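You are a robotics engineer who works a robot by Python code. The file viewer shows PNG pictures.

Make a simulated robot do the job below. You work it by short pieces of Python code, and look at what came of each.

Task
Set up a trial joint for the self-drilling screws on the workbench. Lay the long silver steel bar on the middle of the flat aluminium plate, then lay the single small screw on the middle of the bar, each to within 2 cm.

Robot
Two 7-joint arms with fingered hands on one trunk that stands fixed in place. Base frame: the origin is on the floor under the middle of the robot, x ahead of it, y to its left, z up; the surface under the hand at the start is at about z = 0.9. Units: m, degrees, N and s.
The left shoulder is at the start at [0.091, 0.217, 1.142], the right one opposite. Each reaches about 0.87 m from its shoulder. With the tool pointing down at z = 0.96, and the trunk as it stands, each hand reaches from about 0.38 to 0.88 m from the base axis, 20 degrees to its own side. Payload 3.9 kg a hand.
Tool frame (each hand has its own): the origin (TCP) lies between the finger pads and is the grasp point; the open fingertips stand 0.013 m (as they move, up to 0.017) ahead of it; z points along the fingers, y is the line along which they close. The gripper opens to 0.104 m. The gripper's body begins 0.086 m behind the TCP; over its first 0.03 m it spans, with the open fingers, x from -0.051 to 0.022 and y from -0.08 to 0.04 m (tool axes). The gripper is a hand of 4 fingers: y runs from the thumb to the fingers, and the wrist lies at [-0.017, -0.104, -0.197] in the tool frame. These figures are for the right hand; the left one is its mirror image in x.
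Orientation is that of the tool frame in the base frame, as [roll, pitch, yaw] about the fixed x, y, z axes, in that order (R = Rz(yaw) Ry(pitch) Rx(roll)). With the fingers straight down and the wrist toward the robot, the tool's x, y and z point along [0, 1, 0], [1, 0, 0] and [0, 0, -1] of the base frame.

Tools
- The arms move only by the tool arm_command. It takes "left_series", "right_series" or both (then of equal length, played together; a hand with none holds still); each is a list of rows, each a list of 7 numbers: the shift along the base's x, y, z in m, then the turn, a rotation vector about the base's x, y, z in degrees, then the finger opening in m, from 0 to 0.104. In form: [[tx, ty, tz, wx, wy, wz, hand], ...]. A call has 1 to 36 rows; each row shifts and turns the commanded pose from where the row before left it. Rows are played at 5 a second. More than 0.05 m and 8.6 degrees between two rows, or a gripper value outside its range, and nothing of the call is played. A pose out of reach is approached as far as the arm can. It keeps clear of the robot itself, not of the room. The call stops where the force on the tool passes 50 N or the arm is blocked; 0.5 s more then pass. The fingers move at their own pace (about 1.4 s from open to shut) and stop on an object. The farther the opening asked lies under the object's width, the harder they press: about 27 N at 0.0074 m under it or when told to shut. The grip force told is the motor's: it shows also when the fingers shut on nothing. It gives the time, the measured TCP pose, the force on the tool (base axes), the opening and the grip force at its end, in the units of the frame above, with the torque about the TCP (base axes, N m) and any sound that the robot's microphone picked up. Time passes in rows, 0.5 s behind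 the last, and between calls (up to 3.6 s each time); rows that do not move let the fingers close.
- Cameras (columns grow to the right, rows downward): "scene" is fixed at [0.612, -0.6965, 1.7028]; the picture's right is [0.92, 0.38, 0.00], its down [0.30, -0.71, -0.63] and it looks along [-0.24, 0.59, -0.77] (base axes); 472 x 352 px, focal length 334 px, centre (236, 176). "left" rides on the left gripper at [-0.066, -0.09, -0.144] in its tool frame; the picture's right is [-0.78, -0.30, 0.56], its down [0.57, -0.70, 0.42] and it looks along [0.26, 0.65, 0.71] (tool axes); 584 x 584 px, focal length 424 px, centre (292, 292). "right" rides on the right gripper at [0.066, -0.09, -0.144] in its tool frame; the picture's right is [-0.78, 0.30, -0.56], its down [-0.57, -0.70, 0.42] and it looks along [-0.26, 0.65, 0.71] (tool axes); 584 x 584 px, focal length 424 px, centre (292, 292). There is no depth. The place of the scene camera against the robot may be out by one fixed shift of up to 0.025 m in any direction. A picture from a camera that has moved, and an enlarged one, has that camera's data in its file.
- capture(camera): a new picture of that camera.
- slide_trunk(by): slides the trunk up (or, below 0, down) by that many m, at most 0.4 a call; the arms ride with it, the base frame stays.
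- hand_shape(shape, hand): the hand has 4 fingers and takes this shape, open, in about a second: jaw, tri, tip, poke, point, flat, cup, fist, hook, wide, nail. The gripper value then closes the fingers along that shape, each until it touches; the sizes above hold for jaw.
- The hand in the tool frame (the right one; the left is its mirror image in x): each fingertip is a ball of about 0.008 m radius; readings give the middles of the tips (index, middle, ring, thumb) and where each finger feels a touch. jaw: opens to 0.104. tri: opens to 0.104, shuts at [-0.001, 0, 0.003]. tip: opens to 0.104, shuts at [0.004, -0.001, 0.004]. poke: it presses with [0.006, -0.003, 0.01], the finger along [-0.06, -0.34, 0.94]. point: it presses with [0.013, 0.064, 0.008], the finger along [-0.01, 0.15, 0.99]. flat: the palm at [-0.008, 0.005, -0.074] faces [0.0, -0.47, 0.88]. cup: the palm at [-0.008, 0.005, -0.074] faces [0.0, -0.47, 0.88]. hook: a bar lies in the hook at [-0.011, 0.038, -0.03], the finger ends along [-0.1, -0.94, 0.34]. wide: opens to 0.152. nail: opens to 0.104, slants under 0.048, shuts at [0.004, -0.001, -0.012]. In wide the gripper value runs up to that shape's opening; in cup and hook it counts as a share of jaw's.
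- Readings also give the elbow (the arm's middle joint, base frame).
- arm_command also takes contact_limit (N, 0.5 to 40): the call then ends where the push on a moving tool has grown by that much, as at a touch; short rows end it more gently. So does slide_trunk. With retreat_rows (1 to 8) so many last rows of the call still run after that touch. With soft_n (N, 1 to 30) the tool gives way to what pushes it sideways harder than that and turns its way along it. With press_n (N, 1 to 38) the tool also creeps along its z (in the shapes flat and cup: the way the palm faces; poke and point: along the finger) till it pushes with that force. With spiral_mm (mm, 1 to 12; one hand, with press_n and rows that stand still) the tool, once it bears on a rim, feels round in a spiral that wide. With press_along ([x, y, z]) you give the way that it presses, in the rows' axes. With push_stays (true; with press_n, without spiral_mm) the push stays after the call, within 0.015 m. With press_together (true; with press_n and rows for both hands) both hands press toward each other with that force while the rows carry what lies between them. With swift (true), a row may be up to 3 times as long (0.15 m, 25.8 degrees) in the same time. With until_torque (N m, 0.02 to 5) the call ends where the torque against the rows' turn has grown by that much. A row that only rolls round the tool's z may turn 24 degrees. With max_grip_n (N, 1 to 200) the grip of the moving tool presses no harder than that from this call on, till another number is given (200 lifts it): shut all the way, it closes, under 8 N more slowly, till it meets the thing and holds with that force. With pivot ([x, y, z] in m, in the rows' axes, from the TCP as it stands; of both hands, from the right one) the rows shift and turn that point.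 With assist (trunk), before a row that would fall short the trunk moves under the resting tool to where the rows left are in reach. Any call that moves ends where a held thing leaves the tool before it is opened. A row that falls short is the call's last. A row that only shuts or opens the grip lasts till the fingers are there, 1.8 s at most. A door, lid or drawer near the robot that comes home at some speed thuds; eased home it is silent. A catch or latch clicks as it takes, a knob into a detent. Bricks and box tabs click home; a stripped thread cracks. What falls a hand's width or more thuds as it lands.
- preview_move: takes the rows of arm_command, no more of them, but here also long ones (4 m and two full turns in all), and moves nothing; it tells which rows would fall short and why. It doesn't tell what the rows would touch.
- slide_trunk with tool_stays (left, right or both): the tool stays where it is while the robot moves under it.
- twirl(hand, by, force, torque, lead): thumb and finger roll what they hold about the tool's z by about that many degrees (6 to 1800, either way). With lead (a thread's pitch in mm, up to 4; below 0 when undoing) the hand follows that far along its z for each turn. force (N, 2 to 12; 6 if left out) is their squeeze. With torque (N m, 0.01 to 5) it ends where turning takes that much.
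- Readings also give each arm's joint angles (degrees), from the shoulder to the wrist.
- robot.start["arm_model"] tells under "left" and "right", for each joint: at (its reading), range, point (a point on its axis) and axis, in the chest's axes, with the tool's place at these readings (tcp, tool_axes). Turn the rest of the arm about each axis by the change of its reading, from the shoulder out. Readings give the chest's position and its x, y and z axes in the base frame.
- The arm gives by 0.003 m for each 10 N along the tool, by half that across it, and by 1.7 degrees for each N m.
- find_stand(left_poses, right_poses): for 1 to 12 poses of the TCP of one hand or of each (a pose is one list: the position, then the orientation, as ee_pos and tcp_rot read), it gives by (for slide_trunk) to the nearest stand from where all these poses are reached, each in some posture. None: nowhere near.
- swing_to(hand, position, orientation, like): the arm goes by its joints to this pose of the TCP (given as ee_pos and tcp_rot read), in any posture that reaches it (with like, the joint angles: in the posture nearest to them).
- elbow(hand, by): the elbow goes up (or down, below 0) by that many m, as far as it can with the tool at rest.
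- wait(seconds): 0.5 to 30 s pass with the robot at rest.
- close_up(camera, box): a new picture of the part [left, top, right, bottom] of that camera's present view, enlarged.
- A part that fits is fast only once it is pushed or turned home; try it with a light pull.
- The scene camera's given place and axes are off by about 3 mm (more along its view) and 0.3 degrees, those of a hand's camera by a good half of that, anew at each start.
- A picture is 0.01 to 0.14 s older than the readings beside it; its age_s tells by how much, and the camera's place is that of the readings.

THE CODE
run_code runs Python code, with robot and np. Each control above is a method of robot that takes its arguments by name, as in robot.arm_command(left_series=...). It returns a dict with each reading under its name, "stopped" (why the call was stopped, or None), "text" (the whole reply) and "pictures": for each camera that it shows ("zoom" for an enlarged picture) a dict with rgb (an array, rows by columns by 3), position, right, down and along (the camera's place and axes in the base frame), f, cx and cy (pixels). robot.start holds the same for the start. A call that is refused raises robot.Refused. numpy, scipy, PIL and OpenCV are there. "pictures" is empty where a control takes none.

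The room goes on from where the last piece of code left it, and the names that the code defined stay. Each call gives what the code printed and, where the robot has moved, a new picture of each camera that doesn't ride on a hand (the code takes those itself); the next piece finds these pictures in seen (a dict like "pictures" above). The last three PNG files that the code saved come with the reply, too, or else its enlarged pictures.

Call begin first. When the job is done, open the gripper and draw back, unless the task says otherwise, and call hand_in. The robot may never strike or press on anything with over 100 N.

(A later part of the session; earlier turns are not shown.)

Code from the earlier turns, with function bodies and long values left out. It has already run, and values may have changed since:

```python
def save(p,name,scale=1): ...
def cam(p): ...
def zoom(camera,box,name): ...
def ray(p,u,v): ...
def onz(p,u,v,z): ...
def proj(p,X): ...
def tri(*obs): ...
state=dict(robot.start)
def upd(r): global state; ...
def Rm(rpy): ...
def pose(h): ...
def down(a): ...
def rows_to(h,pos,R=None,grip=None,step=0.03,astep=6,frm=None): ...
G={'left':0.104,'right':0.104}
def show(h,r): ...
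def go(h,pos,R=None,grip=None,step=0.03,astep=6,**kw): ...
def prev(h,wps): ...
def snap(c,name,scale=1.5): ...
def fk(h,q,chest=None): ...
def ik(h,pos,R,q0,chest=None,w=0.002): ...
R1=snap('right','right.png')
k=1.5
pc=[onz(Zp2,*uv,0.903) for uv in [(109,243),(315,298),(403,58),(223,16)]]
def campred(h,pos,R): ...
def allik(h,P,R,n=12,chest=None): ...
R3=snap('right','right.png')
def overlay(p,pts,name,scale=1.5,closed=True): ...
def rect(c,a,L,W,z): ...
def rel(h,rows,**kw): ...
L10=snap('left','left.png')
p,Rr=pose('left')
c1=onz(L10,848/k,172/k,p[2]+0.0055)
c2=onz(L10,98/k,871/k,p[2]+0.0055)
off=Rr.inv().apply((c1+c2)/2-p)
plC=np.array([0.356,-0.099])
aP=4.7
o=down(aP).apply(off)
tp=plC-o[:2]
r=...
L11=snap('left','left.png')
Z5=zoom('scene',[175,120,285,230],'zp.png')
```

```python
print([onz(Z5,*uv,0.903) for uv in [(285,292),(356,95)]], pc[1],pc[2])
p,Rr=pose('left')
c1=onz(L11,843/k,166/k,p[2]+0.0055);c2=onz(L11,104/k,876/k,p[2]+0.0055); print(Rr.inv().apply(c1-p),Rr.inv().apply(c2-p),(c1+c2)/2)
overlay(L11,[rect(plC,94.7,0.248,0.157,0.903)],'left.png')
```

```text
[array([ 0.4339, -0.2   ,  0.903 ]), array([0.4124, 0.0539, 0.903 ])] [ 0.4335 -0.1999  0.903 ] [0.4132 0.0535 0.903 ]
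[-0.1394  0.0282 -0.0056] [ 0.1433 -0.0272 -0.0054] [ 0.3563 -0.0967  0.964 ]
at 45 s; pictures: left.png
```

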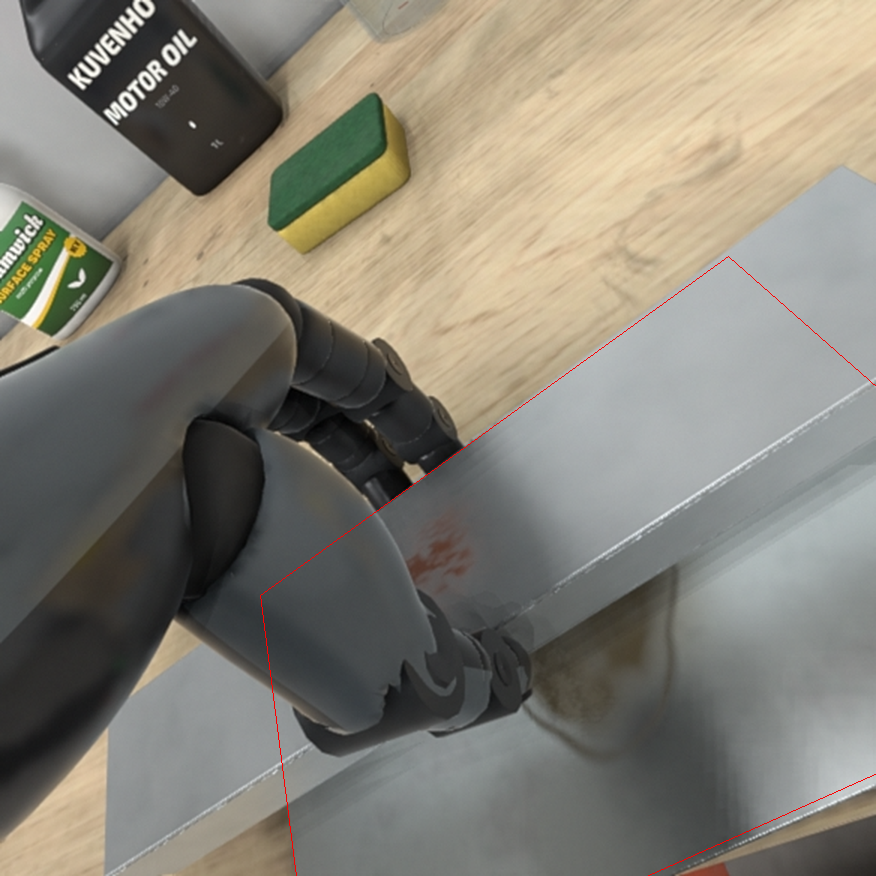

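```python
r=go('left',[0.355,-0.0995,0.935],down(aP),step=0.008,contact_limit=4)
if not r['stopped']:
    r=rel('left',[[0,0,-0.002,0,0,0,0.035]]*10,contact_limit=5)
r=upd(robot.wait(seconds=0.6)); show('left',r)
Z5=zoom('scene',[175,120,285,230],'zp.png'); L12=snap('left','left.png')
```

```text
stopped: None | pos [0.3556, -0.1003, 0.9353] rot [-179.8, -0.1, 94.5] F [-0.6, -0.5, -6.7] T [-0.01, -0.01, -0.01] open 0.0419 gf 24.9 
   q [32.5, 15.0, -89.4, 104.7, -4.8, -95.8, 101.9] elbow [0.2369, 0.256, 1.1367] chest [0.0018, -0.0001, 1.3788]
    left_touch: [[-0.0098, 0.0274, 0.0033], [0.0108, 0.0276, 0.0043], [0.0322, 0.0258, 0.0012], [-0.0001, -0.0257, 0.0024]]
stopped: stopped in row 9 (left hand): the force on the tool changed by as much as was asked; the commanded pose now lies on the row's line, as far along as the tool got | pos [0.3553, -0.1003, 0.9246] rot [-179.8, -0.1, 94.5] F [-0.4, -0.2, -4.4] T [-0.03, -0.04, -0.02] open 0.0417 gf 23.9 
   q [32.6, 15.0, -90.4, 103.0, -4.9, -94.1, 103.1] elbow [0.2369, 0.256, 1.1367] chest [0.0016, -0.0002, 1.3787]
    left_touch: [[-0.0104, 0.0262, 0.0047], [0.0109, 0.0263, 0.0038], [0.0316, 0.0271, 0.0014], [0.0008, -0.0253, 0.0029]]
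stopped: None | pos [0.3553, -0.1002, 0.9246] rot [-179.8, -0.1, 94.5] F [-0.8, 0.0, -4.2] T [-0.04, -0.06, 0.02] open 0.0417 gf 24.5 
   q [32.6, 15.0, -90.4, 103.0, -4.9, -94.1, 103.1] elbow [0.2369, 0.256, 1.1367] chest [0.0016, 0.0, 1.3787]
    left_touch: [[-0.0095, 0.0269, 0.0039], [0.0112, 0.0266, 0.0049], [0.0322, 0.0268, 0.0013], [0.0012, -0.0258, 0.0033]]
zp.png {'position': array([ 0.612 , -0.6965,  1.7028]), 'right': array([0.9231, 0.3845, 0.    ]), 'down': array([ 0.2971, -0.7134, -0.6346]), 'along': array([-0.244 ,  0.5858, -0.7728]), 'f': np.float64(1069.9), 'cx': np.float64(255.2), 'cy': np.float64(179.2), 'rgb': (352, 472, 3)}
at 50 s; pictures: scene, zp.png, left.png
```

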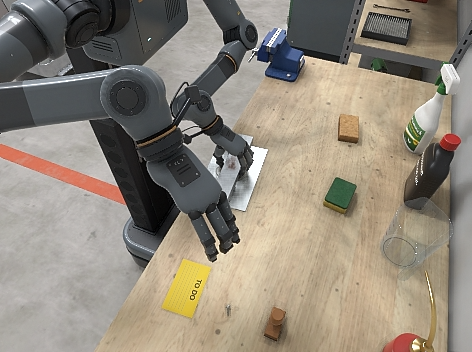

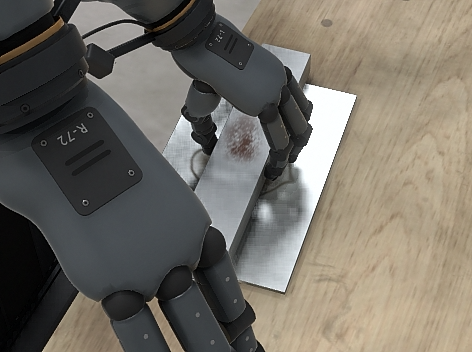

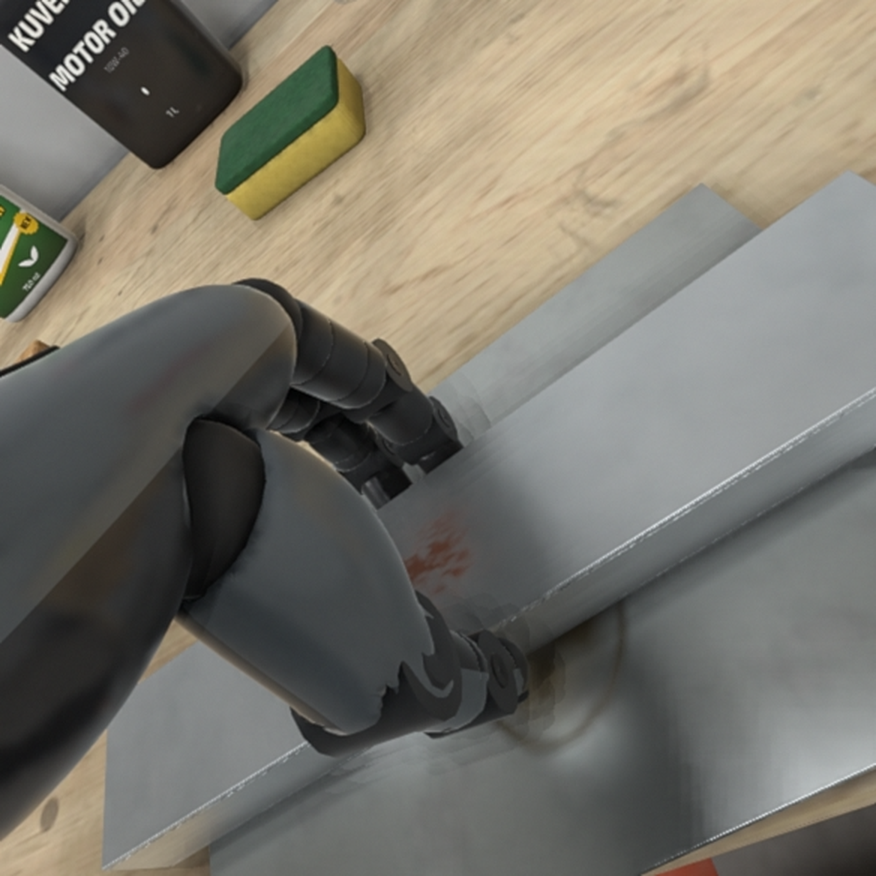

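```python
r=rel('left',[[0,0,-0.001,0,0,0,0.035],[0,0,0,0,0,0,0.035],[0,0,0,0,0,0,0.035],[0,0,0,0,0,0,0.035]])
if r['left_contact_force'][2]<-2:
    r=rel('left',[[0,0,-0.0008,0,0,0,0.035],[0,0,0,0,0,0,0.035],[0,0,0,0,0,0,0.035],[0,0,0,0,0,0,0.035]])
r=rel('left',[[0,0,0,0,0,0,g] for g in (0.045,0.052,0.06,0.07,0.08,0.09,0.09)])
if 'left_touch' not in r['text']:
    r=rel('left',[[0,0,0.01,0,0,0,0.09]]*4+[[0,0,0.02,0,0,0,0.09]]*3)
Z5=zoom('scene',[175,120,285,230],'zp.png'); L13=snap('left','left.png')
```

```text
stopped: None | pos [0.3551, -0.1004, 0.9243] rot [-179.9, -0.1, 94.4] F [0.9, 0.8, -0.8] T [0.02, -0.05, -0.04] open 0.042 gf 24.8 
   q [32.6, 14.9, -90.5, 102.8, -5.0, -94.1, 103.1] elbow [0.2334, 0.2544, 1.1391] chest [0.0005, -0.0007, 1.3771]
    left_touch: [[-0.0098, 0.0272, 0.0034], [0.0113, 0.0272, 0.0036], [0.0323, 0.0267, 0.0009], [-0.0002, -0.0249, 0.0025]]
stopped: None | pos [0.3548, -0.1001, 0.9243] rot [-179.8, -0.1, 94.5] F [-0.4, -0.5, -0.9] T [-0.02, 0.0, -0.01] open 0.0909 gf 0.0 
   q [32.5, 15.0, -90.4, 102.9, -4.9, -94.1, 103.0] elbow [0.2383, 0.2547, 1.1381] chest [0.0001, -0.001, 1.377]
stopped: None | pos [0.3519, -0.1017, 1.0231] rot [-179.8, -0.1, 94.5] F [-0.5, 0.0, 0.1] T [0.02, -0.01, -0.03] open 0.0904 gf 0.1 
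   q [35.1, 13.9, -83.3, 116.0, -1.5, -108.0, 96.4] elbow [0.2496, 0.2483, 1.1456] chest [0.0002, -0.001, 1.3766]
zp.png {'position': array([ 0.612 , -0.6965,  1.7028]), 'right': array([0.9231, 0.3845, 0.    ]), 'down': array([ 0.2971, -0.7134, -0.6346]), 'along': array([-0.244 ,  0.5858, -0.7728]), 'f': np.float64(1069.9), 'cx': np.float64(255.2), 'cy': np.float64(179.2), 'rgb': (352, 472, 3)}
at 56 s; pictures: scene, zp.png, left.png
```

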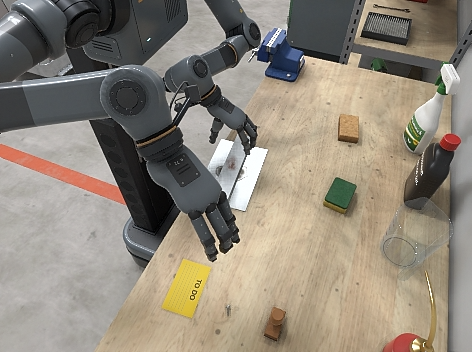

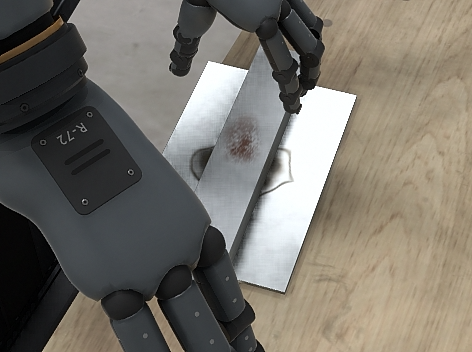

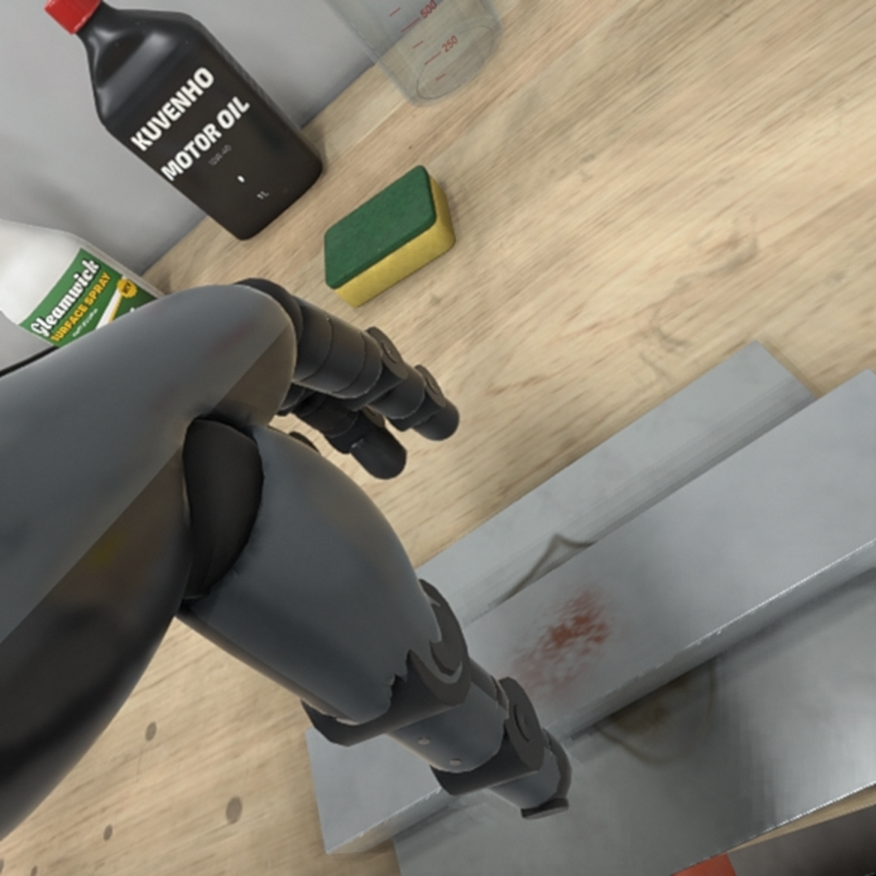

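```python
go('left',[0.47,0.05,1.06],down(10),step=0.04)
go('left',[0.50,0.25,1.10],down(10),step=0.04)
r=upd(robot.hand_shape(shape='nail',hand='right')); show('right',r); print(r['right_fingertips'])
print(tri((R3,216/k,630/k),(R1,287/k,781/k)), onz(R3,216/k,630/k,0.904))
prev('right',[([0.48,-0.50,1.0],down(22)),([0.515,-0.483,0.92],down(22)),([0.515,-0.483,1.0],down(22)),([0.356,-0.1,1.0],down(22)),([0.356,-0.1,0.945],down(22))])
go('right',[0.49,-0.50,1.0],down(22),grip=0.03)
R4=snap('right','right.png'); Z6=zoom('scene',[175,120,285,230],'zp.png'); Zs2=zoom('scene',[198,280,258,340],'zs.png')
print(state['right_fingertips'])
```

```text
stopped: None | pos [0.4728, 0.0503, 1.059] rot [-179.9, 0.1, 99.6] F [0.4, 0.5, 0.5] T [0.02, 0.01, -0.02] open 0.0904 gf 0.0 
   q [33.6, 39.7, -63.6, 126.0, 10.3, -96.7, 86.0] elbow [0.2478, 0.3722, 1.1938] chest [-0.0002, -0.0016, 1.3774]
stopped: None | pos [0.499, 0.2511, 1.1011] rot [-179.9, 0.3, 100.1] F [-0.1, 0.4, -0.6] T [0.03, 0.02, 0.0] open 0.0904 gf 0.1 
   q [15.0, 74.8, -35.5, 135.3, 30.3, -73.2, 73.7] elbow [0.1449, 0.4958, 1.2963] chest [-0.0005, 0.0, 1.3774]
stopped: None | pos [0.4614, -0.4526, 1.2215] rot [179.8, -0.1, 64.8] F [-0.3, 0.1, 0.5] T [0.0, 0.0, 0.01] open 0.0983 gf 0.1 
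   q [-32.2, 82.1, 33.0, 131.7, 57.7, -72.9, 57.2] elbow [0.0205, -0.5092, 1.3589] chest [0.0005, -0.0003, 1.3765]
[[0.0117, 0.0584, 0.0029], [-0.0114, -0.0031, -0.0406], [-0.03, -0.0078, -0.0509], [-0.0005, -0.06, 0.0001]]
(array([ 0.5147, -0.4843,  0.901 ]), [array([ 1. , -1.5]), array([-1. ,  0.8])]) [ 0.5124 -0.4826  0.904 ]
21
every row is in reach
right fingertips at the last pose, as now bent (base frame): [[0.405, -0.065, 0.942], [0.357, -0.109, 0.986], [0.36, -0.129, 0.996], [0.3, -0.121, 0.944]]
stopped: None | pos [0.4889, -0.4981, 0.9997] rot [-179.9, 0.1, 112.0] F [-0.1, 0.3, -0.6] T [-0.02, 0.0, 0.0] open 0.0297 gf 0.0 
   q [-10.7, 76.4, -7.1, 98.4, 87.6, -40.0, -22.7] elbow [0.0651, -0.5033, 1.3068] chest [-0.0004, 0.0016, 1.3806]
zp.png {'position': array([ 0.612 , -0.6965,  1.7028]), 'right': array([0.9231, 0.3845, 0.    ]), 'down': array([ 0.2971, -0.7134, -0.6346]), 'along': array([-0.244 ,  0.5858, -0.7728]), 'f': np.float64(1069.9), 'cx': np.float64(255.2), 'cy': np.float64(179.2), 'rgb': (352, 472, 3)}
zs.png {'position': array([ 0.612 , -0.6965,  1.7028]), 'right': array([0.9231, 0.3845, 0.    ]), 'down': array([ 0.2971, -0.7134, -0.6346]), 'along': array([-0.244 ,  0.5858, -0.7728]), 'f': np.float64(1961.5), 'cx': np.float64(282.9), 'cy': np.float64(-610.1), 'rgb': (352, 472, 3)}
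[[0.0093, 0.0219, -0.0123], [-0.0112, -0.0044, -0.0463], [-0.0304, -0.0068, -0.0533], [0.0004, -0.0237, -0.013]]
at 62 s; pictures: scene, right.png, zp.png, zs.png
```

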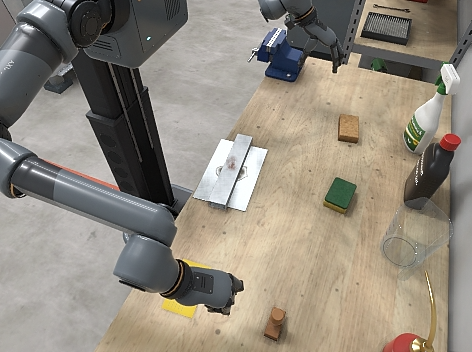

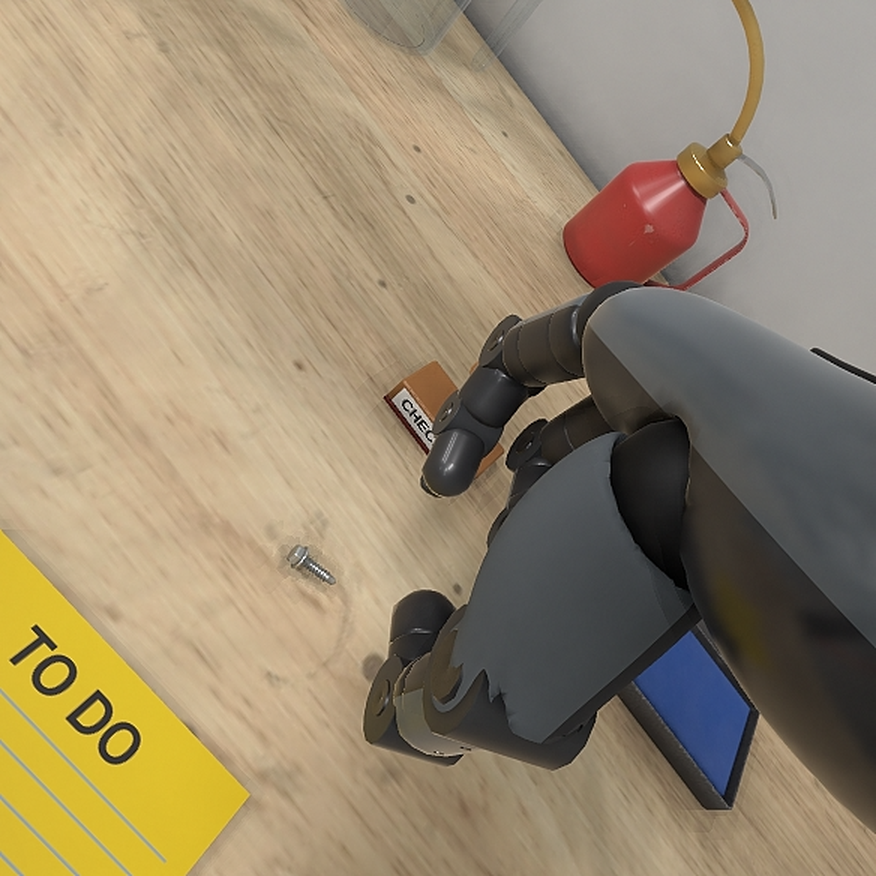

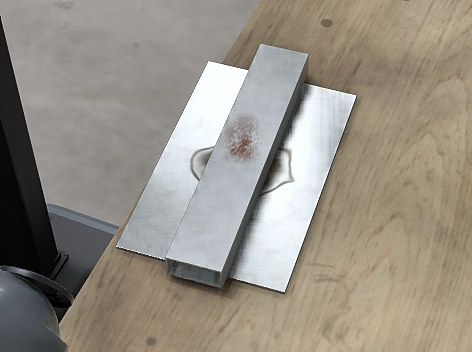

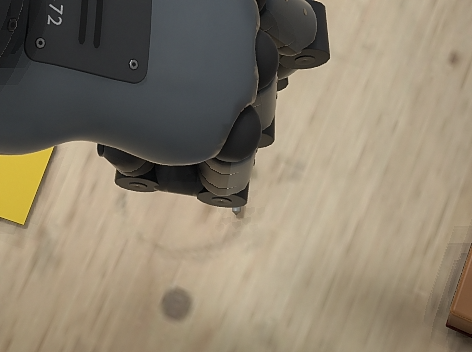

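```python
pcs=np.array([onz(Z6,*uv,0.905) for uv in [(116,247),(285,292),(356,95),(209,61)]])
bcs=np.array([onz(Z6,*uv,0.930) for uv in [(166,259),(221,272),(308,54),(261,43)]])
print(pcs.mean(0),bcs.mean(0),bcs.mean(0)-pcs.mean(0))
Zr=zoom('right',[168,335,248,415],'zr.png')
```

```text
[ 0.3432 -0.0813  0.905 ] [ 0.342  -0.0793  0.93  ] [-0.0012  0.0019  0.025 ]
zr.png {'position': array([ 0.3809, -0.4711,  1.1431]), 'right': array([ 0.5651, -0.6077,  0.558 ]), 'down': array([-0.4377, -0.7941, -0.4217]), 'along': array([ 0.6993, -0.0059, -0.7148]), 'f': np.float64(3097.0), 'cx': np.float64(905.2), 'cy': np.float64(-313.9), 'rgb': (584, 584, 3)}
at 62 s; pictures: zr.png
```

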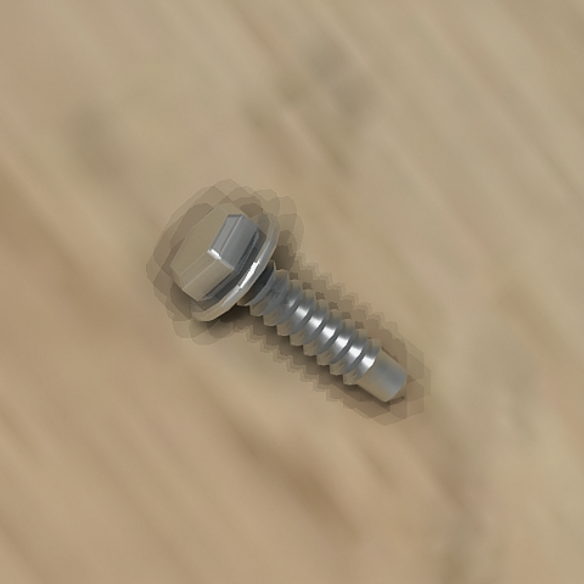

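```python
h=onz(Zr,200,248,0.9065);w=onz(Zr,233,268,0.9055);t=onz(Zr,403,392,0.9015)
print(h,w,t,np.linalg.norm(h-t),np.degrees(np.arctan2(*(t-h)[[1,0]])))
print('washer dia',np.linalg.norm(onz(Zr,268,212,0.9055)-onz(Zr,197,320,0.9055)))
go('right',[0.512,-0.487,0.935],down(22),step=0.015)
upd(robot.wait(seconds=1.5))
R5=snap('right','right.png')
u,v=proj(R5,w); print(u,v)
Zr2=zoom('right',[int(u-50),int(v-50),int(u+60),int(v+60)],'zr.png')
```

```text
[ 0.5075 -0.4741  0.9065] [ 0.5093 -0.4771  0.9055] [ 0.517  -0.4948  0.9015] 0.023345012935300787 -65.15807046157911
washer dia 0.011694956629986148
stopped: None | pos [0.5128, -0.4883, 0.936] rot [179.9, 0.0, 111.8] F [-0.2, -0.1, -0.8] T [0.01, 0.01, -0.02] open 0.0297 gf 0.1 
   q [-1.0, 67.6, -16.1, 89.5, 82.5, -39.0, -25.4] elbow [0.0924, -0.4891, 1.2512] chest [0.0001, -0.0001, 1.3713]
231.65014338630522 378.5004485457397
zr.png {'position': array([ 0.4055, -0.4618,  1.077 ]), 'right': array([ 0.5638, -0.6094,  0.5574]), 'down': array([-0.4365, -0.7929, -0.4252]), 'along': array([ 0.7011, -0.0036, -0.713 ]), 'f': np.float64(2252.3), 'cx': np.float64(589.3), 'cy': np.float64(-191.1), 'rgb': (584, 584, 3)}
at 65 s; pictures: scene, right.png, zr.png
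```

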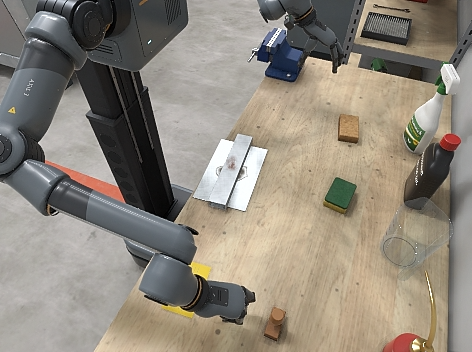

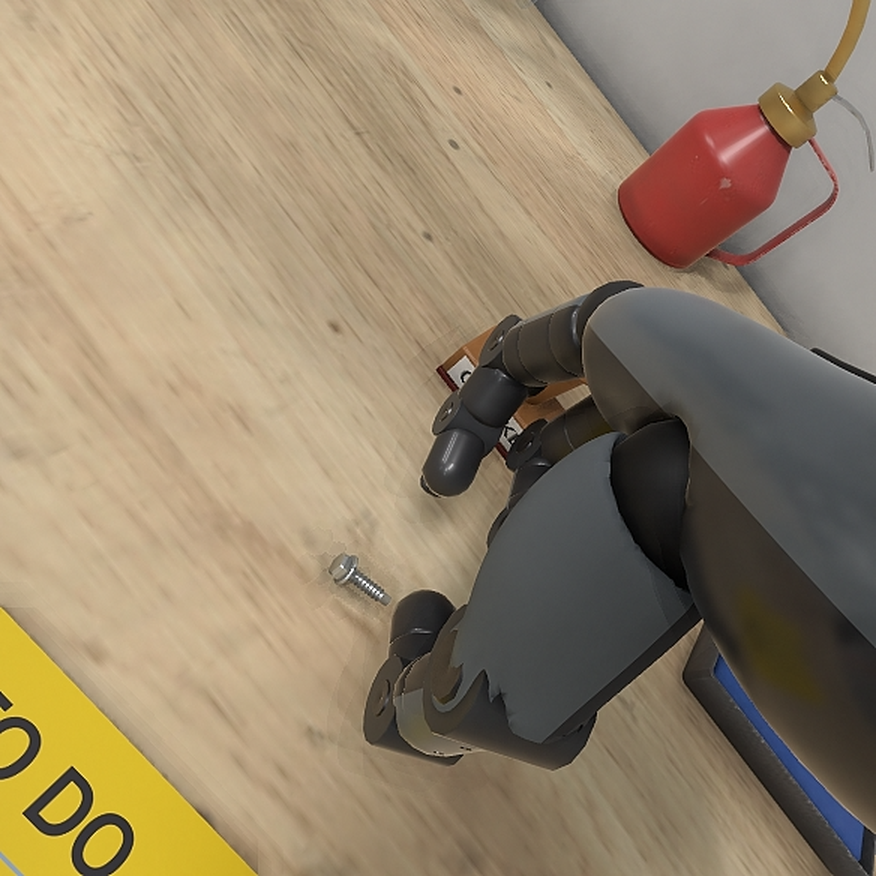

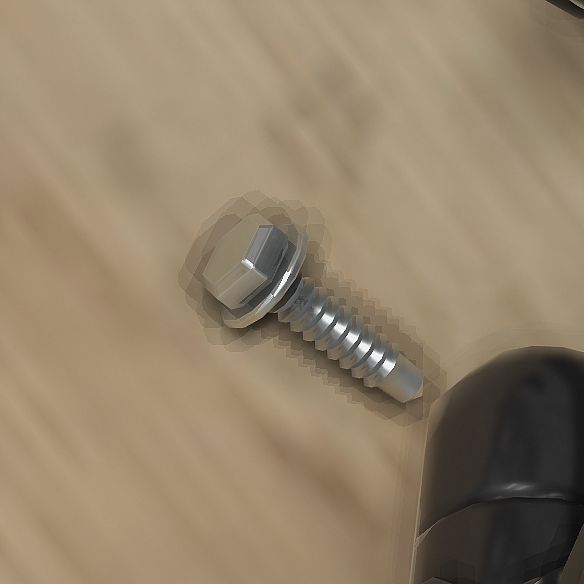

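```python
print(tri((Zr,200,248),(Zr2,232,260)),tri((Zr,403,392),(Zr2,419,393)))
h2=onz(Zr2,232,260,0.9065);w2=onz(Zr2,264,279,0.9055);t2=onz(Zr2,419,393,0.9015)
print(h2,w2,t2,np.degrees(np.arctan2(*(t2-h2)[[1,0]])))
for g in (0.022,0.012,0.005):
    r=rel('right',[[0,0,0,0,0,0,g]]*2); print(g,r['right_fingertips'])
Zn=zoom('right',[240,320,340,420],'zn.png')
r=rel('right',[[0,0,0,0,0,0,0.022]]*2); print(r['right_fingertips'])
Zn2=zoom('right',[220,300,350,430],'zn2.png')
```

```text
(array([ 0.5093, -0.4745,  0.9022]), [array([-1.9,  6. ]), array([ 1.5, -5.7])]) (array([ 0.5184, -0.4953,  0.8984]), [array([-1.8,  4.4]), array([ 1.5, -4.1])])
[ 0.5063 -0.4744  0.9065] [ 0.5082 -0.4776  0.9055] [ 0.5161 -0.4949  0.9015] -64.47911732064323
stopped: None | pos [0.5132, -0.4883, 0.9356] rot [179.9, 0.0, 111.8] F [0.0, 0.1, -0.1] T [-0.01, -0.01, 0.0] open 0.0209 gf 0.0 
   q [-0.9, 67.5, -16.2, 89.4, 82.4, -39.0, -25.4] elbow [0.0924, -0.4891, 1.2512] chest [0.0005, -0.0002, 1.3713]
0.022 [[0.0092, 0.0165, -0.0114], [-0.0109, -0.0039, -0.0463], [-0.0304, -0.0068, -0.0533], [-0.0003, -0.0188, -0.0126]]
stopped: None | pos [0.5132, -0.4883, 0.9356] rot [179.9, 0.0, 111.8] F [-0.2, 0.2, 0.1] T [-0.01, 0.01, 0.04] open 0.0103 gf 0.1 
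   q [-0.9, 67.5, -16.2, 89.4, 82.4, -39.0, -25.4] elbow [0.0924, -0.4891, 1.2512] chest [0.0005, -0.0002, 1.3713]
0.012 [[0.0081, 0.0132, -0.0122], [-0.0106, -0.0037, -0.0457], [-0.0304, -0.0068, -0.0533], [0.0007, -0.0144, -0.0131]]
stopped: None | pos [0.5132, -0.4883, 0.9356] rot [179.9, 0.0, 111.8] F [-0.4, 0.8, -0.3] T [-0.03, 0.0, 0.0] open 0.0045 gf 0.0 
   q [-0.9, 67.5, -16.2, 89.4, 82.4, -39.0, -25.4] elbow [0.0924, -0.4891, 1.2512] chest [0.0005, -0.0002, 1.3713]
0.005 [[0.0076, 0.0084, -0.0119], [-0.0106, -0.0037, -0.0457], [-0.0304, -0.0068, -0.0533], [-0.0003, -0.0105, -0.0136]]
zn.png {'position': array([ 0.4054, -0.4618,  1.077 ]), 'right': array([ 0.5638, -0.6094,  0.5575]), 'down': array([-0.4365, -0.7929, -0.4252]), 'along': array([ 0.7012, -0.0036, -0.713 ]), 'f': np.float64(2477.6), 'cx': np.float64(303.7), 'cy': np.float64(-163.5), 'rgb': (584, 584, 3)}
stopped: None | pos [0.5132, -0.4883, 0.9356] rot [179.9, 0.0, 111.8] F [0.2, -0.1, -0.4] T [0.0, 0.01, 0.0] open 0.0216 gf 0.1 
   q [-0.9, 67.5, -16.2, 89.4, 82.4, -39.0, -25.4] elbow [0.0924, -0.4891, 1.2512] chest [0.0005, -0.0002, 1.3713]
[[0.0086, 0.0184, -0.0122], [-0.0106, -0.0037, -0.0457], [-0.0304, -0.0068, -0.0533], [-0.0001, -0.0199, -0.0125]]
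zn2.png {'position': array([ 0.4054, -0.4618,  1.077 ]), 'right': array([ 0.5637, -0.6094,  0.5575]), 'down': array([-0.4365, -0.7929, -0.4252]), 'along': array([ 0.7012, -0.0036, -0.713 ]), 'f': np.float64(1905.8), 'cx': np.float64(323.4), 'cy': np.float64(-35.9), 'rgb': (584, 584, 3)}
at 70 s; pictures: scene, zn.png, zn2.png
```

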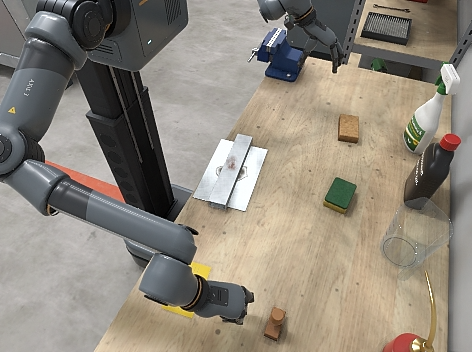

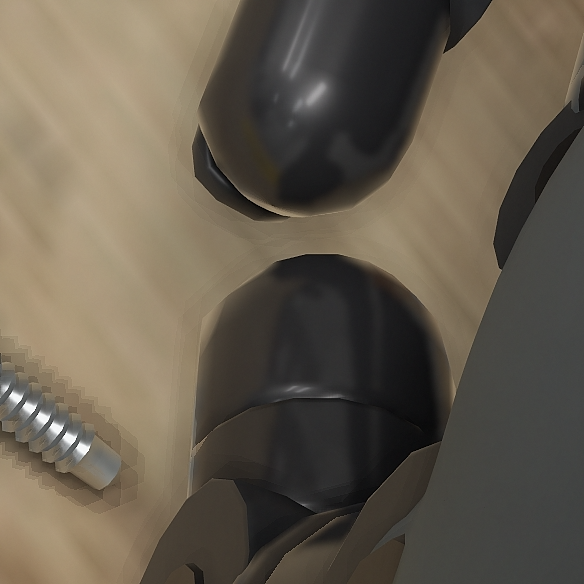

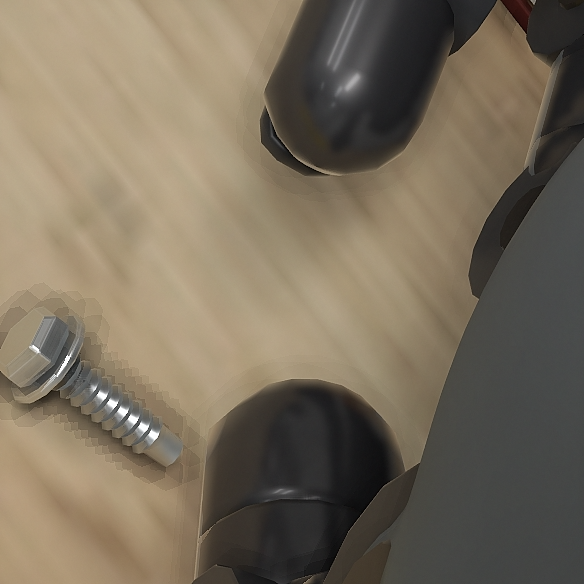

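```python
sC=np.array([0.5120,-0.4850]); aS=17
mid=np.array([0.004,-0.001,0])
tp=sC-down(aS).apply(mid)[:2]; print(tp)
go('right',[*tp,0.908],down(aS),grip=0.022,step=0.008,astep=2,contact_limit=3)
r=upd(robot.wait(seconds=0.6)); show('right',r)
Zn3=zoom('right',[215,300,345,430],'zn2.png')
p,Rr=pose('right'); ft=np.array(state['right_fingertips']); print(ft)
for i in (0,3): print(proj(Zn3,p+Rr.apply(ft[i])))
print(proj(Zn3,h2),proj(Zn3,t2))
```

```text
[ 0.5141 -0.4885]
stopped: None | pos [0.5141, -0.4872, 0.9061] rot [180.0, -0.2, 107.5] F [-0.5, 0.3, 0.5] T [0.02, -0.01, 0.0] open 0.0218 gf 0.1 
   q [0.0, 64.2, -18.9, 86.8, 76.5, -35.9, -19.7] elbow [0.099, -0.4783, 1.2366] chest [0.0004, -0.0001, 1.3713]
stopped: None | pos [0.5143, -0.4873, 0.9063] rot [180.0, -0.2, 107.5] F [-1.5, -0.1, 0.1] T [0.0, 0.01, 0.01] open 0.0218 gf 0.0 
   q [0.0, 64.2, -18.9, 86.8, 76.5, -35.9, -19.8] elbow [0.099, -0.4783, 1.2366] chest [0.0004, -0.0002, 1.3713]
zn2.png {'position': array([ 0.4087, -0.4529,  1.0501]), 'right': array([ 0.5148, -0.6539,  0.5544]), 'down': array([-0.4984, -0.7544, -0.4271]), 'along': array([ 0.6976, -0.0565, -0.7143]), 'f': np.float64(1905.8), 'cx': np.float64(345.9), 'cy': np.float64(-35.9), 'rgb': (584, 584, 3)}
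[[ 0.0086  0.0184 -0.0122]
 [-0.0106 -0.0037 -0.0457]
 [-0.0304 -0.0068 -0.0533]
 [-0.0001 -0.0199 -0.0125]]
[374.276   88.6912]
[325.4276 493.1514]
[176.5563 284.8612] [349.5168 396.5826]
at 72 s; pictures: scene, zn2.png
```

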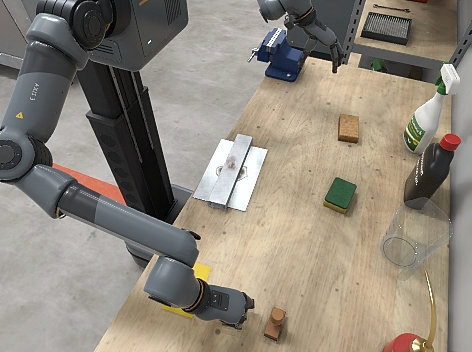

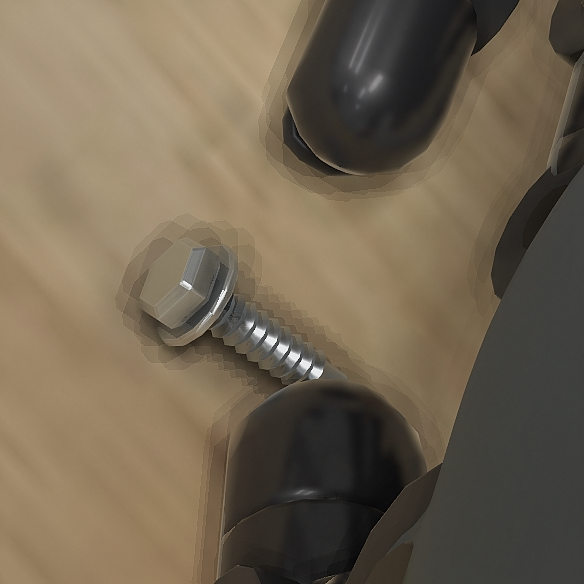

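```python
r=rel('right',[[0,0,0,0,0,0,0.022]]*8,press_n=3); print(r['text'].split('\n')[-1]); print(r['right_fingertips'])
Zn4=zoom('right',[215,300,345,430],'zn2.png')
```

```text
stopped: None | pos [0.5148, -0.488, 0.8983] rot [180.0, -0.2, 107.5] F [-0.5, 0.4, 0.4] T [0.01, 0.01, 0.01] open 0.0218 gf 0.0 
   q [0.6, 63.1, -19.6, 85.3, 76.4, -35.4, -20.8] elbow [0.0994, -0.4774, 1.2301] chest [0.0005, -0.0002, 1.3713]
chest axes: [[1.0, 0.0, -0.0001], [0.0, 1.0, 0.0001], [0.0001, -0.0001, 1.0]]
[[0.0086, 0.0184, -0.0122], [-0.0106, -0.0037, -0.0457], [-0.0304, -0.0068, -0.0533], [-0.0001, -0.0199, -0.0125]]
zn2.png {'position': array([ 0.4082, -0.4528,  1.0407]), 'right': array([ 0.5161, -0.6535,  0.5536]), 'down': array([-0.4987, -0.7548, -0.426 ]), 'along': array([ 0.6963, -0.0562, -0.7156]), 'f': np.float64(1905.8), 'cx': np.float64(345.9), 'cy': np.float64(-35.9), 'rgb': (584, 584, 3)}
at 74 s; pictures: scene, zn2.png
```

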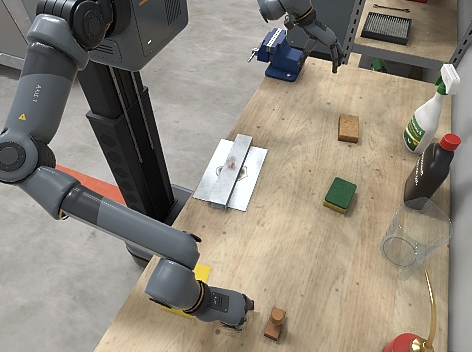

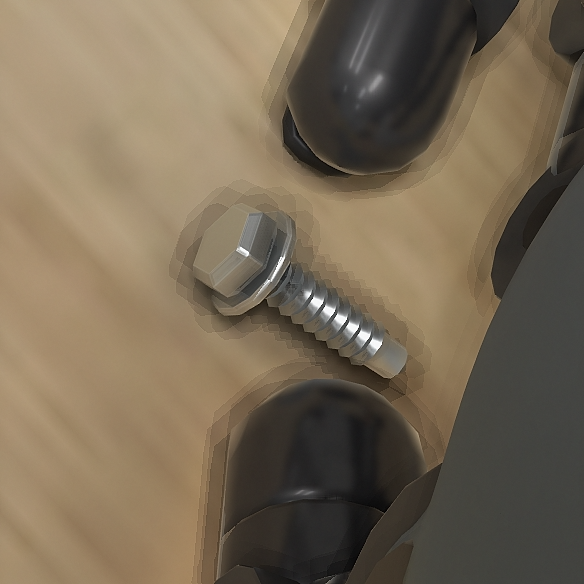

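```python
p,Rr=pose('right')
print(Rr.inv().apply(onz(Zn4,224,246,0.9065)-p),Rr.inv().apply(onz(Zn4,402,368,0.9015)-p))
r=rel('right',[[0,0,0,0,0,0,0.022]]*8,press_n=3); print(r['right_fingertips'])
Zn5=zoom('right',[215,300,345,430],'zn2.png')
```

```text
[ 0.0166 -0.0046 -0.0081] [-0.0061 -0.0017 -0.0032]
stopped: None | pos [0.5138, -0.4882, 0.8957] rot [180.0, -0.2, 107.5] F [-0.2, -0.6, 1.7] T [0.02, -0.02, 0.01] open 0.0223 gf 0.0 
   q [0.8, 62.8, -19.7, 84.9, 76.5, -35.3, -21.2] elbow [0.1003, -0.4751, 1.2267] chest [0.0001, 0.0001, 1.3713]
    right_touch: [[0.0103, 0.0168, -0.004], -, -, [0.0062, -0.0154, -0.0039]]
[[0.0086, 0.0184, -0.0122], [-0.0106, -0.0037, -0.0457], [-0.0304, -0.0068, -0.0533], [0.0011, -0.02, -0.0139]]
zn2.png {'position': array([ 0.4091, -0.4532,  1.0391]), 'right': array([ 0.5151, -0.6533,  0.5548]), 'down': array([-0.4992, -0.7548, -0.4255]), 'along': array([ 0.6968, -0.0577, -0.7149]), 'f': np.float64(1905.8), 'cx': np.float64(345.9), 'cy': np.float64(-35.9), 'rgb': (584, 584, 3)}
at 76 s; pictures: scene, zn2.png
```

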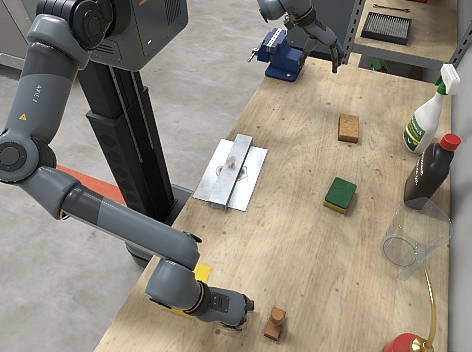

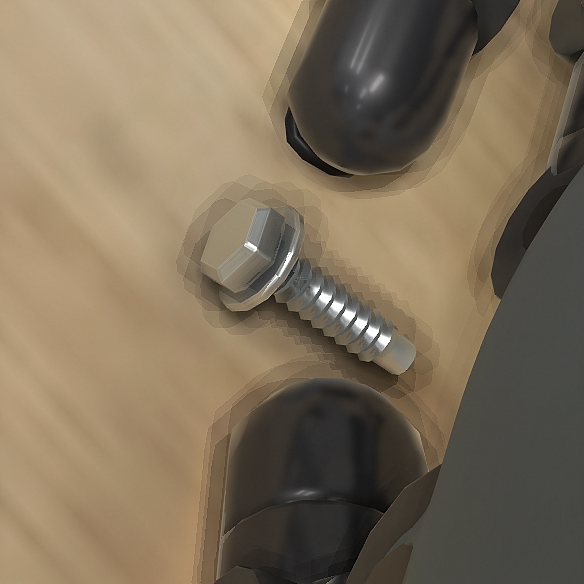

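```python
r=rel('right',[[0,0,0,0,0,0,0.0]]*3,press_n=3,max_grip_n=5); print(r['right_fingertips'])
Zn6=zoom('right',[215,300,345,430],'zn2.png')
```

```text
stopped: None | pos [0.5132, -0.4875, 0.895] rot [180.0, -0.2, 107.5] F [0.5, -0.2, 3.9] T [0.04, 0.0, -0.01] open 0.0017 gf 0.0 
   q [0.6, 62.8, -19.7, 85.0, 76.5, -35.3, -21.2] elbow [0.1003, -0.4751, 1.2267] chest [0.0004, 0.0006, 1.371]
    right_touch: [[0.0075, 0.0053, -0.0044], -, -, [0.0063, -0.0074, -0.0044]]
[[0.0077, 0.0059, -0.0124], [-0.0106, -0.0037, -0.0457], [-0.0304, -0.0068, -0.0533], [-0.0004, -0.0121, -0.0121]]
zn2.png {'position': array([ 0.4083, -0.4528,  1.039 ]), 'right': array([ 0.5145, -0.6541,  0.5545]), 'down': array([-0.4995, -0.7543, -0.4262]), 'along': array([ 0.697 , -0.0578, -0.7148]), 'f': np.float64(1905.8), 'cx': np.float64(345.9), 'cy': np.float64(-35.9), 'rgb': (584, 584, 3)}
at 77 s; pictures: scene, zn2.png
```

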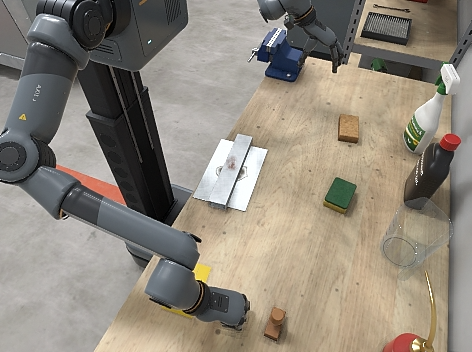

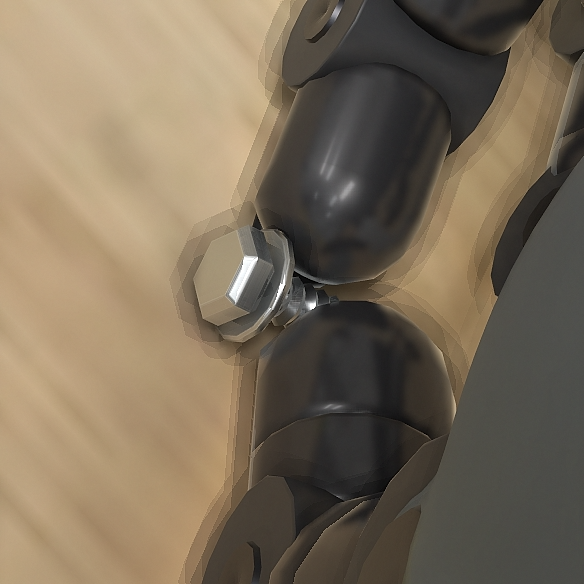

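```python
r=rel('right',[[0,0,0,0,0,0,0.0]]*5,press_n=3,max_grip_n=5); print(r['right_fingertips'])
Zn6=zoom('right',[215,300,345,430],'zn2.png')
```

```text
stopped: None | pos [0.5133, -0.4877, 0.8945] rot [180.0, -0.2, 107.5] F [-0.6, 0.6, 3.3] T [0.04, 0.01, -0.01] open 0.0001 gf 5.0 
   q [0.6, 62.8, -19.7, 84.9, 76.5, -35.3, -21.2] elbow [0.1003, -0.4751, 1.2267] chest [0.0007, 0.0003, 1.371]
    right_touch: [[0.0054, -0.0006, -0.0078], -, -, [0.0033, -0.0053, -0.0094]]
[[0.0071, 0.0031, -0.012], [-0.0106, -0.0031, -0.0529], [-0.0297, -0.0059, -0.061], [0.0006, -0.0109, -0.014]]
zn2.png {'position': array([ 0.4085, -0.4529,  1.0386]), 'right': array([ 0.5147, -0.6542,  0.5543]), 'down': array([-0.4998, -0.7542, -0.4259]), 'along': array([ 0.6967, -0.0579, -0.7151]), 'f': np.float64(1905.8), 'cx': np.float64(345.9), 'cy': np.float64(-35.9), 'rgb': (584, 584, 3)}
at 78 s; pictures: scene, zn2.png
```

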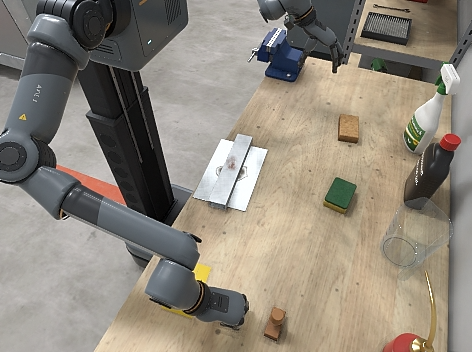

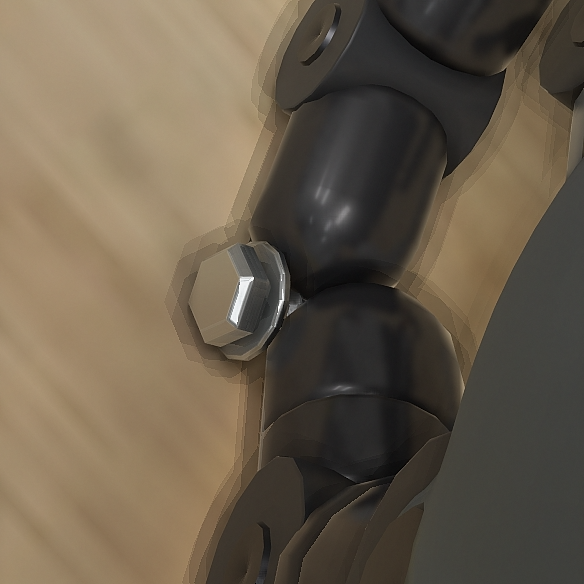

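```python
r=rel('right',[[0,0,0.004,0,0,0,0.0]]+[[0,0,0.008,0,0,0,0.0]]*3); print(r['right_fingertips'])
Zn7=zoom('right',[215,300,345,430],'zn2.png'); Zs3=zoom('scene',[198,280,258,340],'zs.png')
```

```text
stopped: None | pos [0.5136, -0.4871, 0.923] rot [180.0, -0.2, 107.5] F [0.8, 0.0, 0.2] T [-0.03, -0.02, 0.01] open 0.0001 gf 5.4 
   q [-1.2, 66.0, -17.5, 89.4, 76.4, -36.7, -17.9] elbow [0.0947, -0.486, 1.2455] chest [0.0006, -0.001, 1.3721]
    right_touch: [[0.0037, -0.0027, -0.0081], -, -, [0.003, -0.0034, -0.0085]]
[[0.0071, 0.0031, -0.012], [-0.01, -0.0021, -0.0563], [-0.0298, -0.0052, -0.0626], [0.0005, -0.0095, -0.0141]]
zn2.png {'position': array([ 0.4089, -0.4526,  1.0651]), 'right': array([ 0.5149, -0.6531,  0.5551]), 'down': array([-0.498 , -0.7551, -0.4265]), 'along': array([ 0.6978, -0.0568, -0.7141]), 'f': np.float64(1905.8), 'cx': np.float64(345.9), 'cy': np.float64(-35.9), 'rgb': (584, 584, 3)}
zs.png {'position': array([ 0.612 , -0.6965,  1.7028]), 'right': array([0.9231, 0.3845, 0.    ]), 'down': array([ 0.2971, -0.7134, -0.6346]), 'along': array([-0.244 ,  0.5858, -0.7728]), 'f': np.float64(1961.5), 'cx': np.float64(282.9), 'cy': np.float64(-610.1), 'rgb': (352, 472, 3)}
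at 79 s; pictures: scene, zn2.png, zs.png
```

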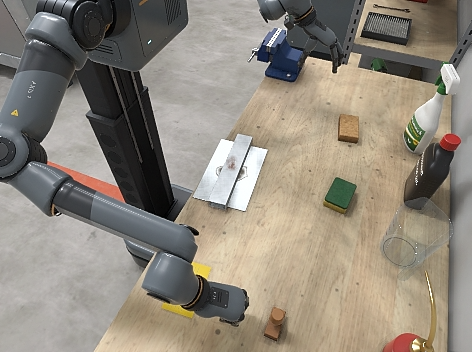

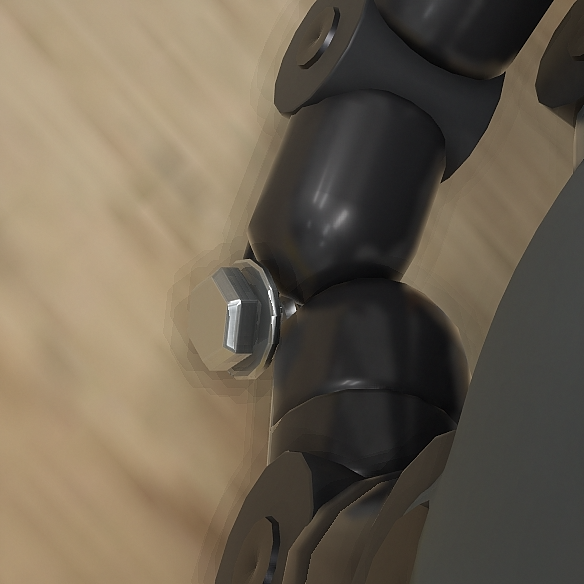

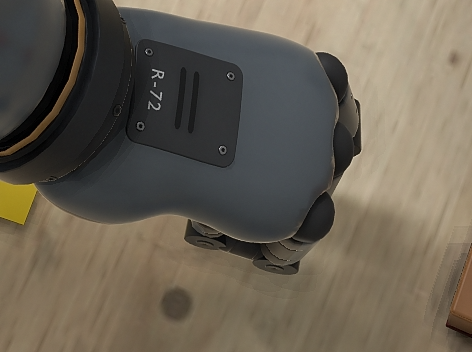

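```python
r=rel('right',[[0,0,0.008,0,0,0,0.0]]*4)
Zn8=zoom('right',[215,300,345,430],'zn2.png')
p,Rr=pose('right')
print(Rr.inv().apply(onz(Zn8,215,320,p[2]+0.009)-p))
for a in (17,5,-10):
    prev('right',[([0.43,-0.28,0.96],down((17+a)/2)),([0.356,-0.10,0.96],down(a)),([0.356,-0.10,0.925],down(a)),([0.356,-0.10,1.03],down(a))])
```

```text
stopped: None | pos [0.5137, -0.4869, 0.9531] rot [180.0, -0.2, 107.5] F [0.1, 0.7, -0.5] T [-0.02, -0.01, 0.0] open 0.0001 gf 4.9 
   q [-3.3, 69.5, -14.5, 93.7, 77.1, -38.4, -15.0] elbow [0.0868, -0.4909, 1.2612] chest [0.0006, -0.0009, 1.3721]
    right_touch: [[0.0038, -0.002, -0.0079], -, -, [0.0026, -0.004, -0.0092]]
zn2.png {'position': array([ 0.4095, -0.4515,  1.0968]), 'right': array([ 0.516 , -0.653 ,  0.5543]), 'down': array([-0.4979, -0.7552, -0.4264]), 'along': array([ 0.6971, -0.056 , -0.7148]), 'f': np.float64(1905.8), 'cx': np.float64(345.9), 'cy': np.float64(-35.9), 'rgb': (584, 584, 3)}
[ 0.014  -0.0084 -0.009 ]
13
every row is in reach
right fingertips at the last pose, as now bent (base frame): [[0.357, -0.093, 1.043], [0.358, -0.112, 1.087], [0.36, -0.131, 1.094], [0.348, -0.103, 1.045]]
13
every row is in reach
right fingertips at the last pose, as now bent (base frame): [[0.359, -0.094, 1.043], [0.355, -0.112, 1.087], [0.354, -0.131, 1.094], [0.347, -0.102, 1.045]]
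13
every row is in reach
right fingertips at the last pose, as now bent (base frame): [[0.361, -0.095, 1.043], [0.353, -0.111, 1.087], [0.346, -0.129, 1.094], [0.348, -0.099, 1.045]]
at 81 s; pictures: scene, zn2.png
```

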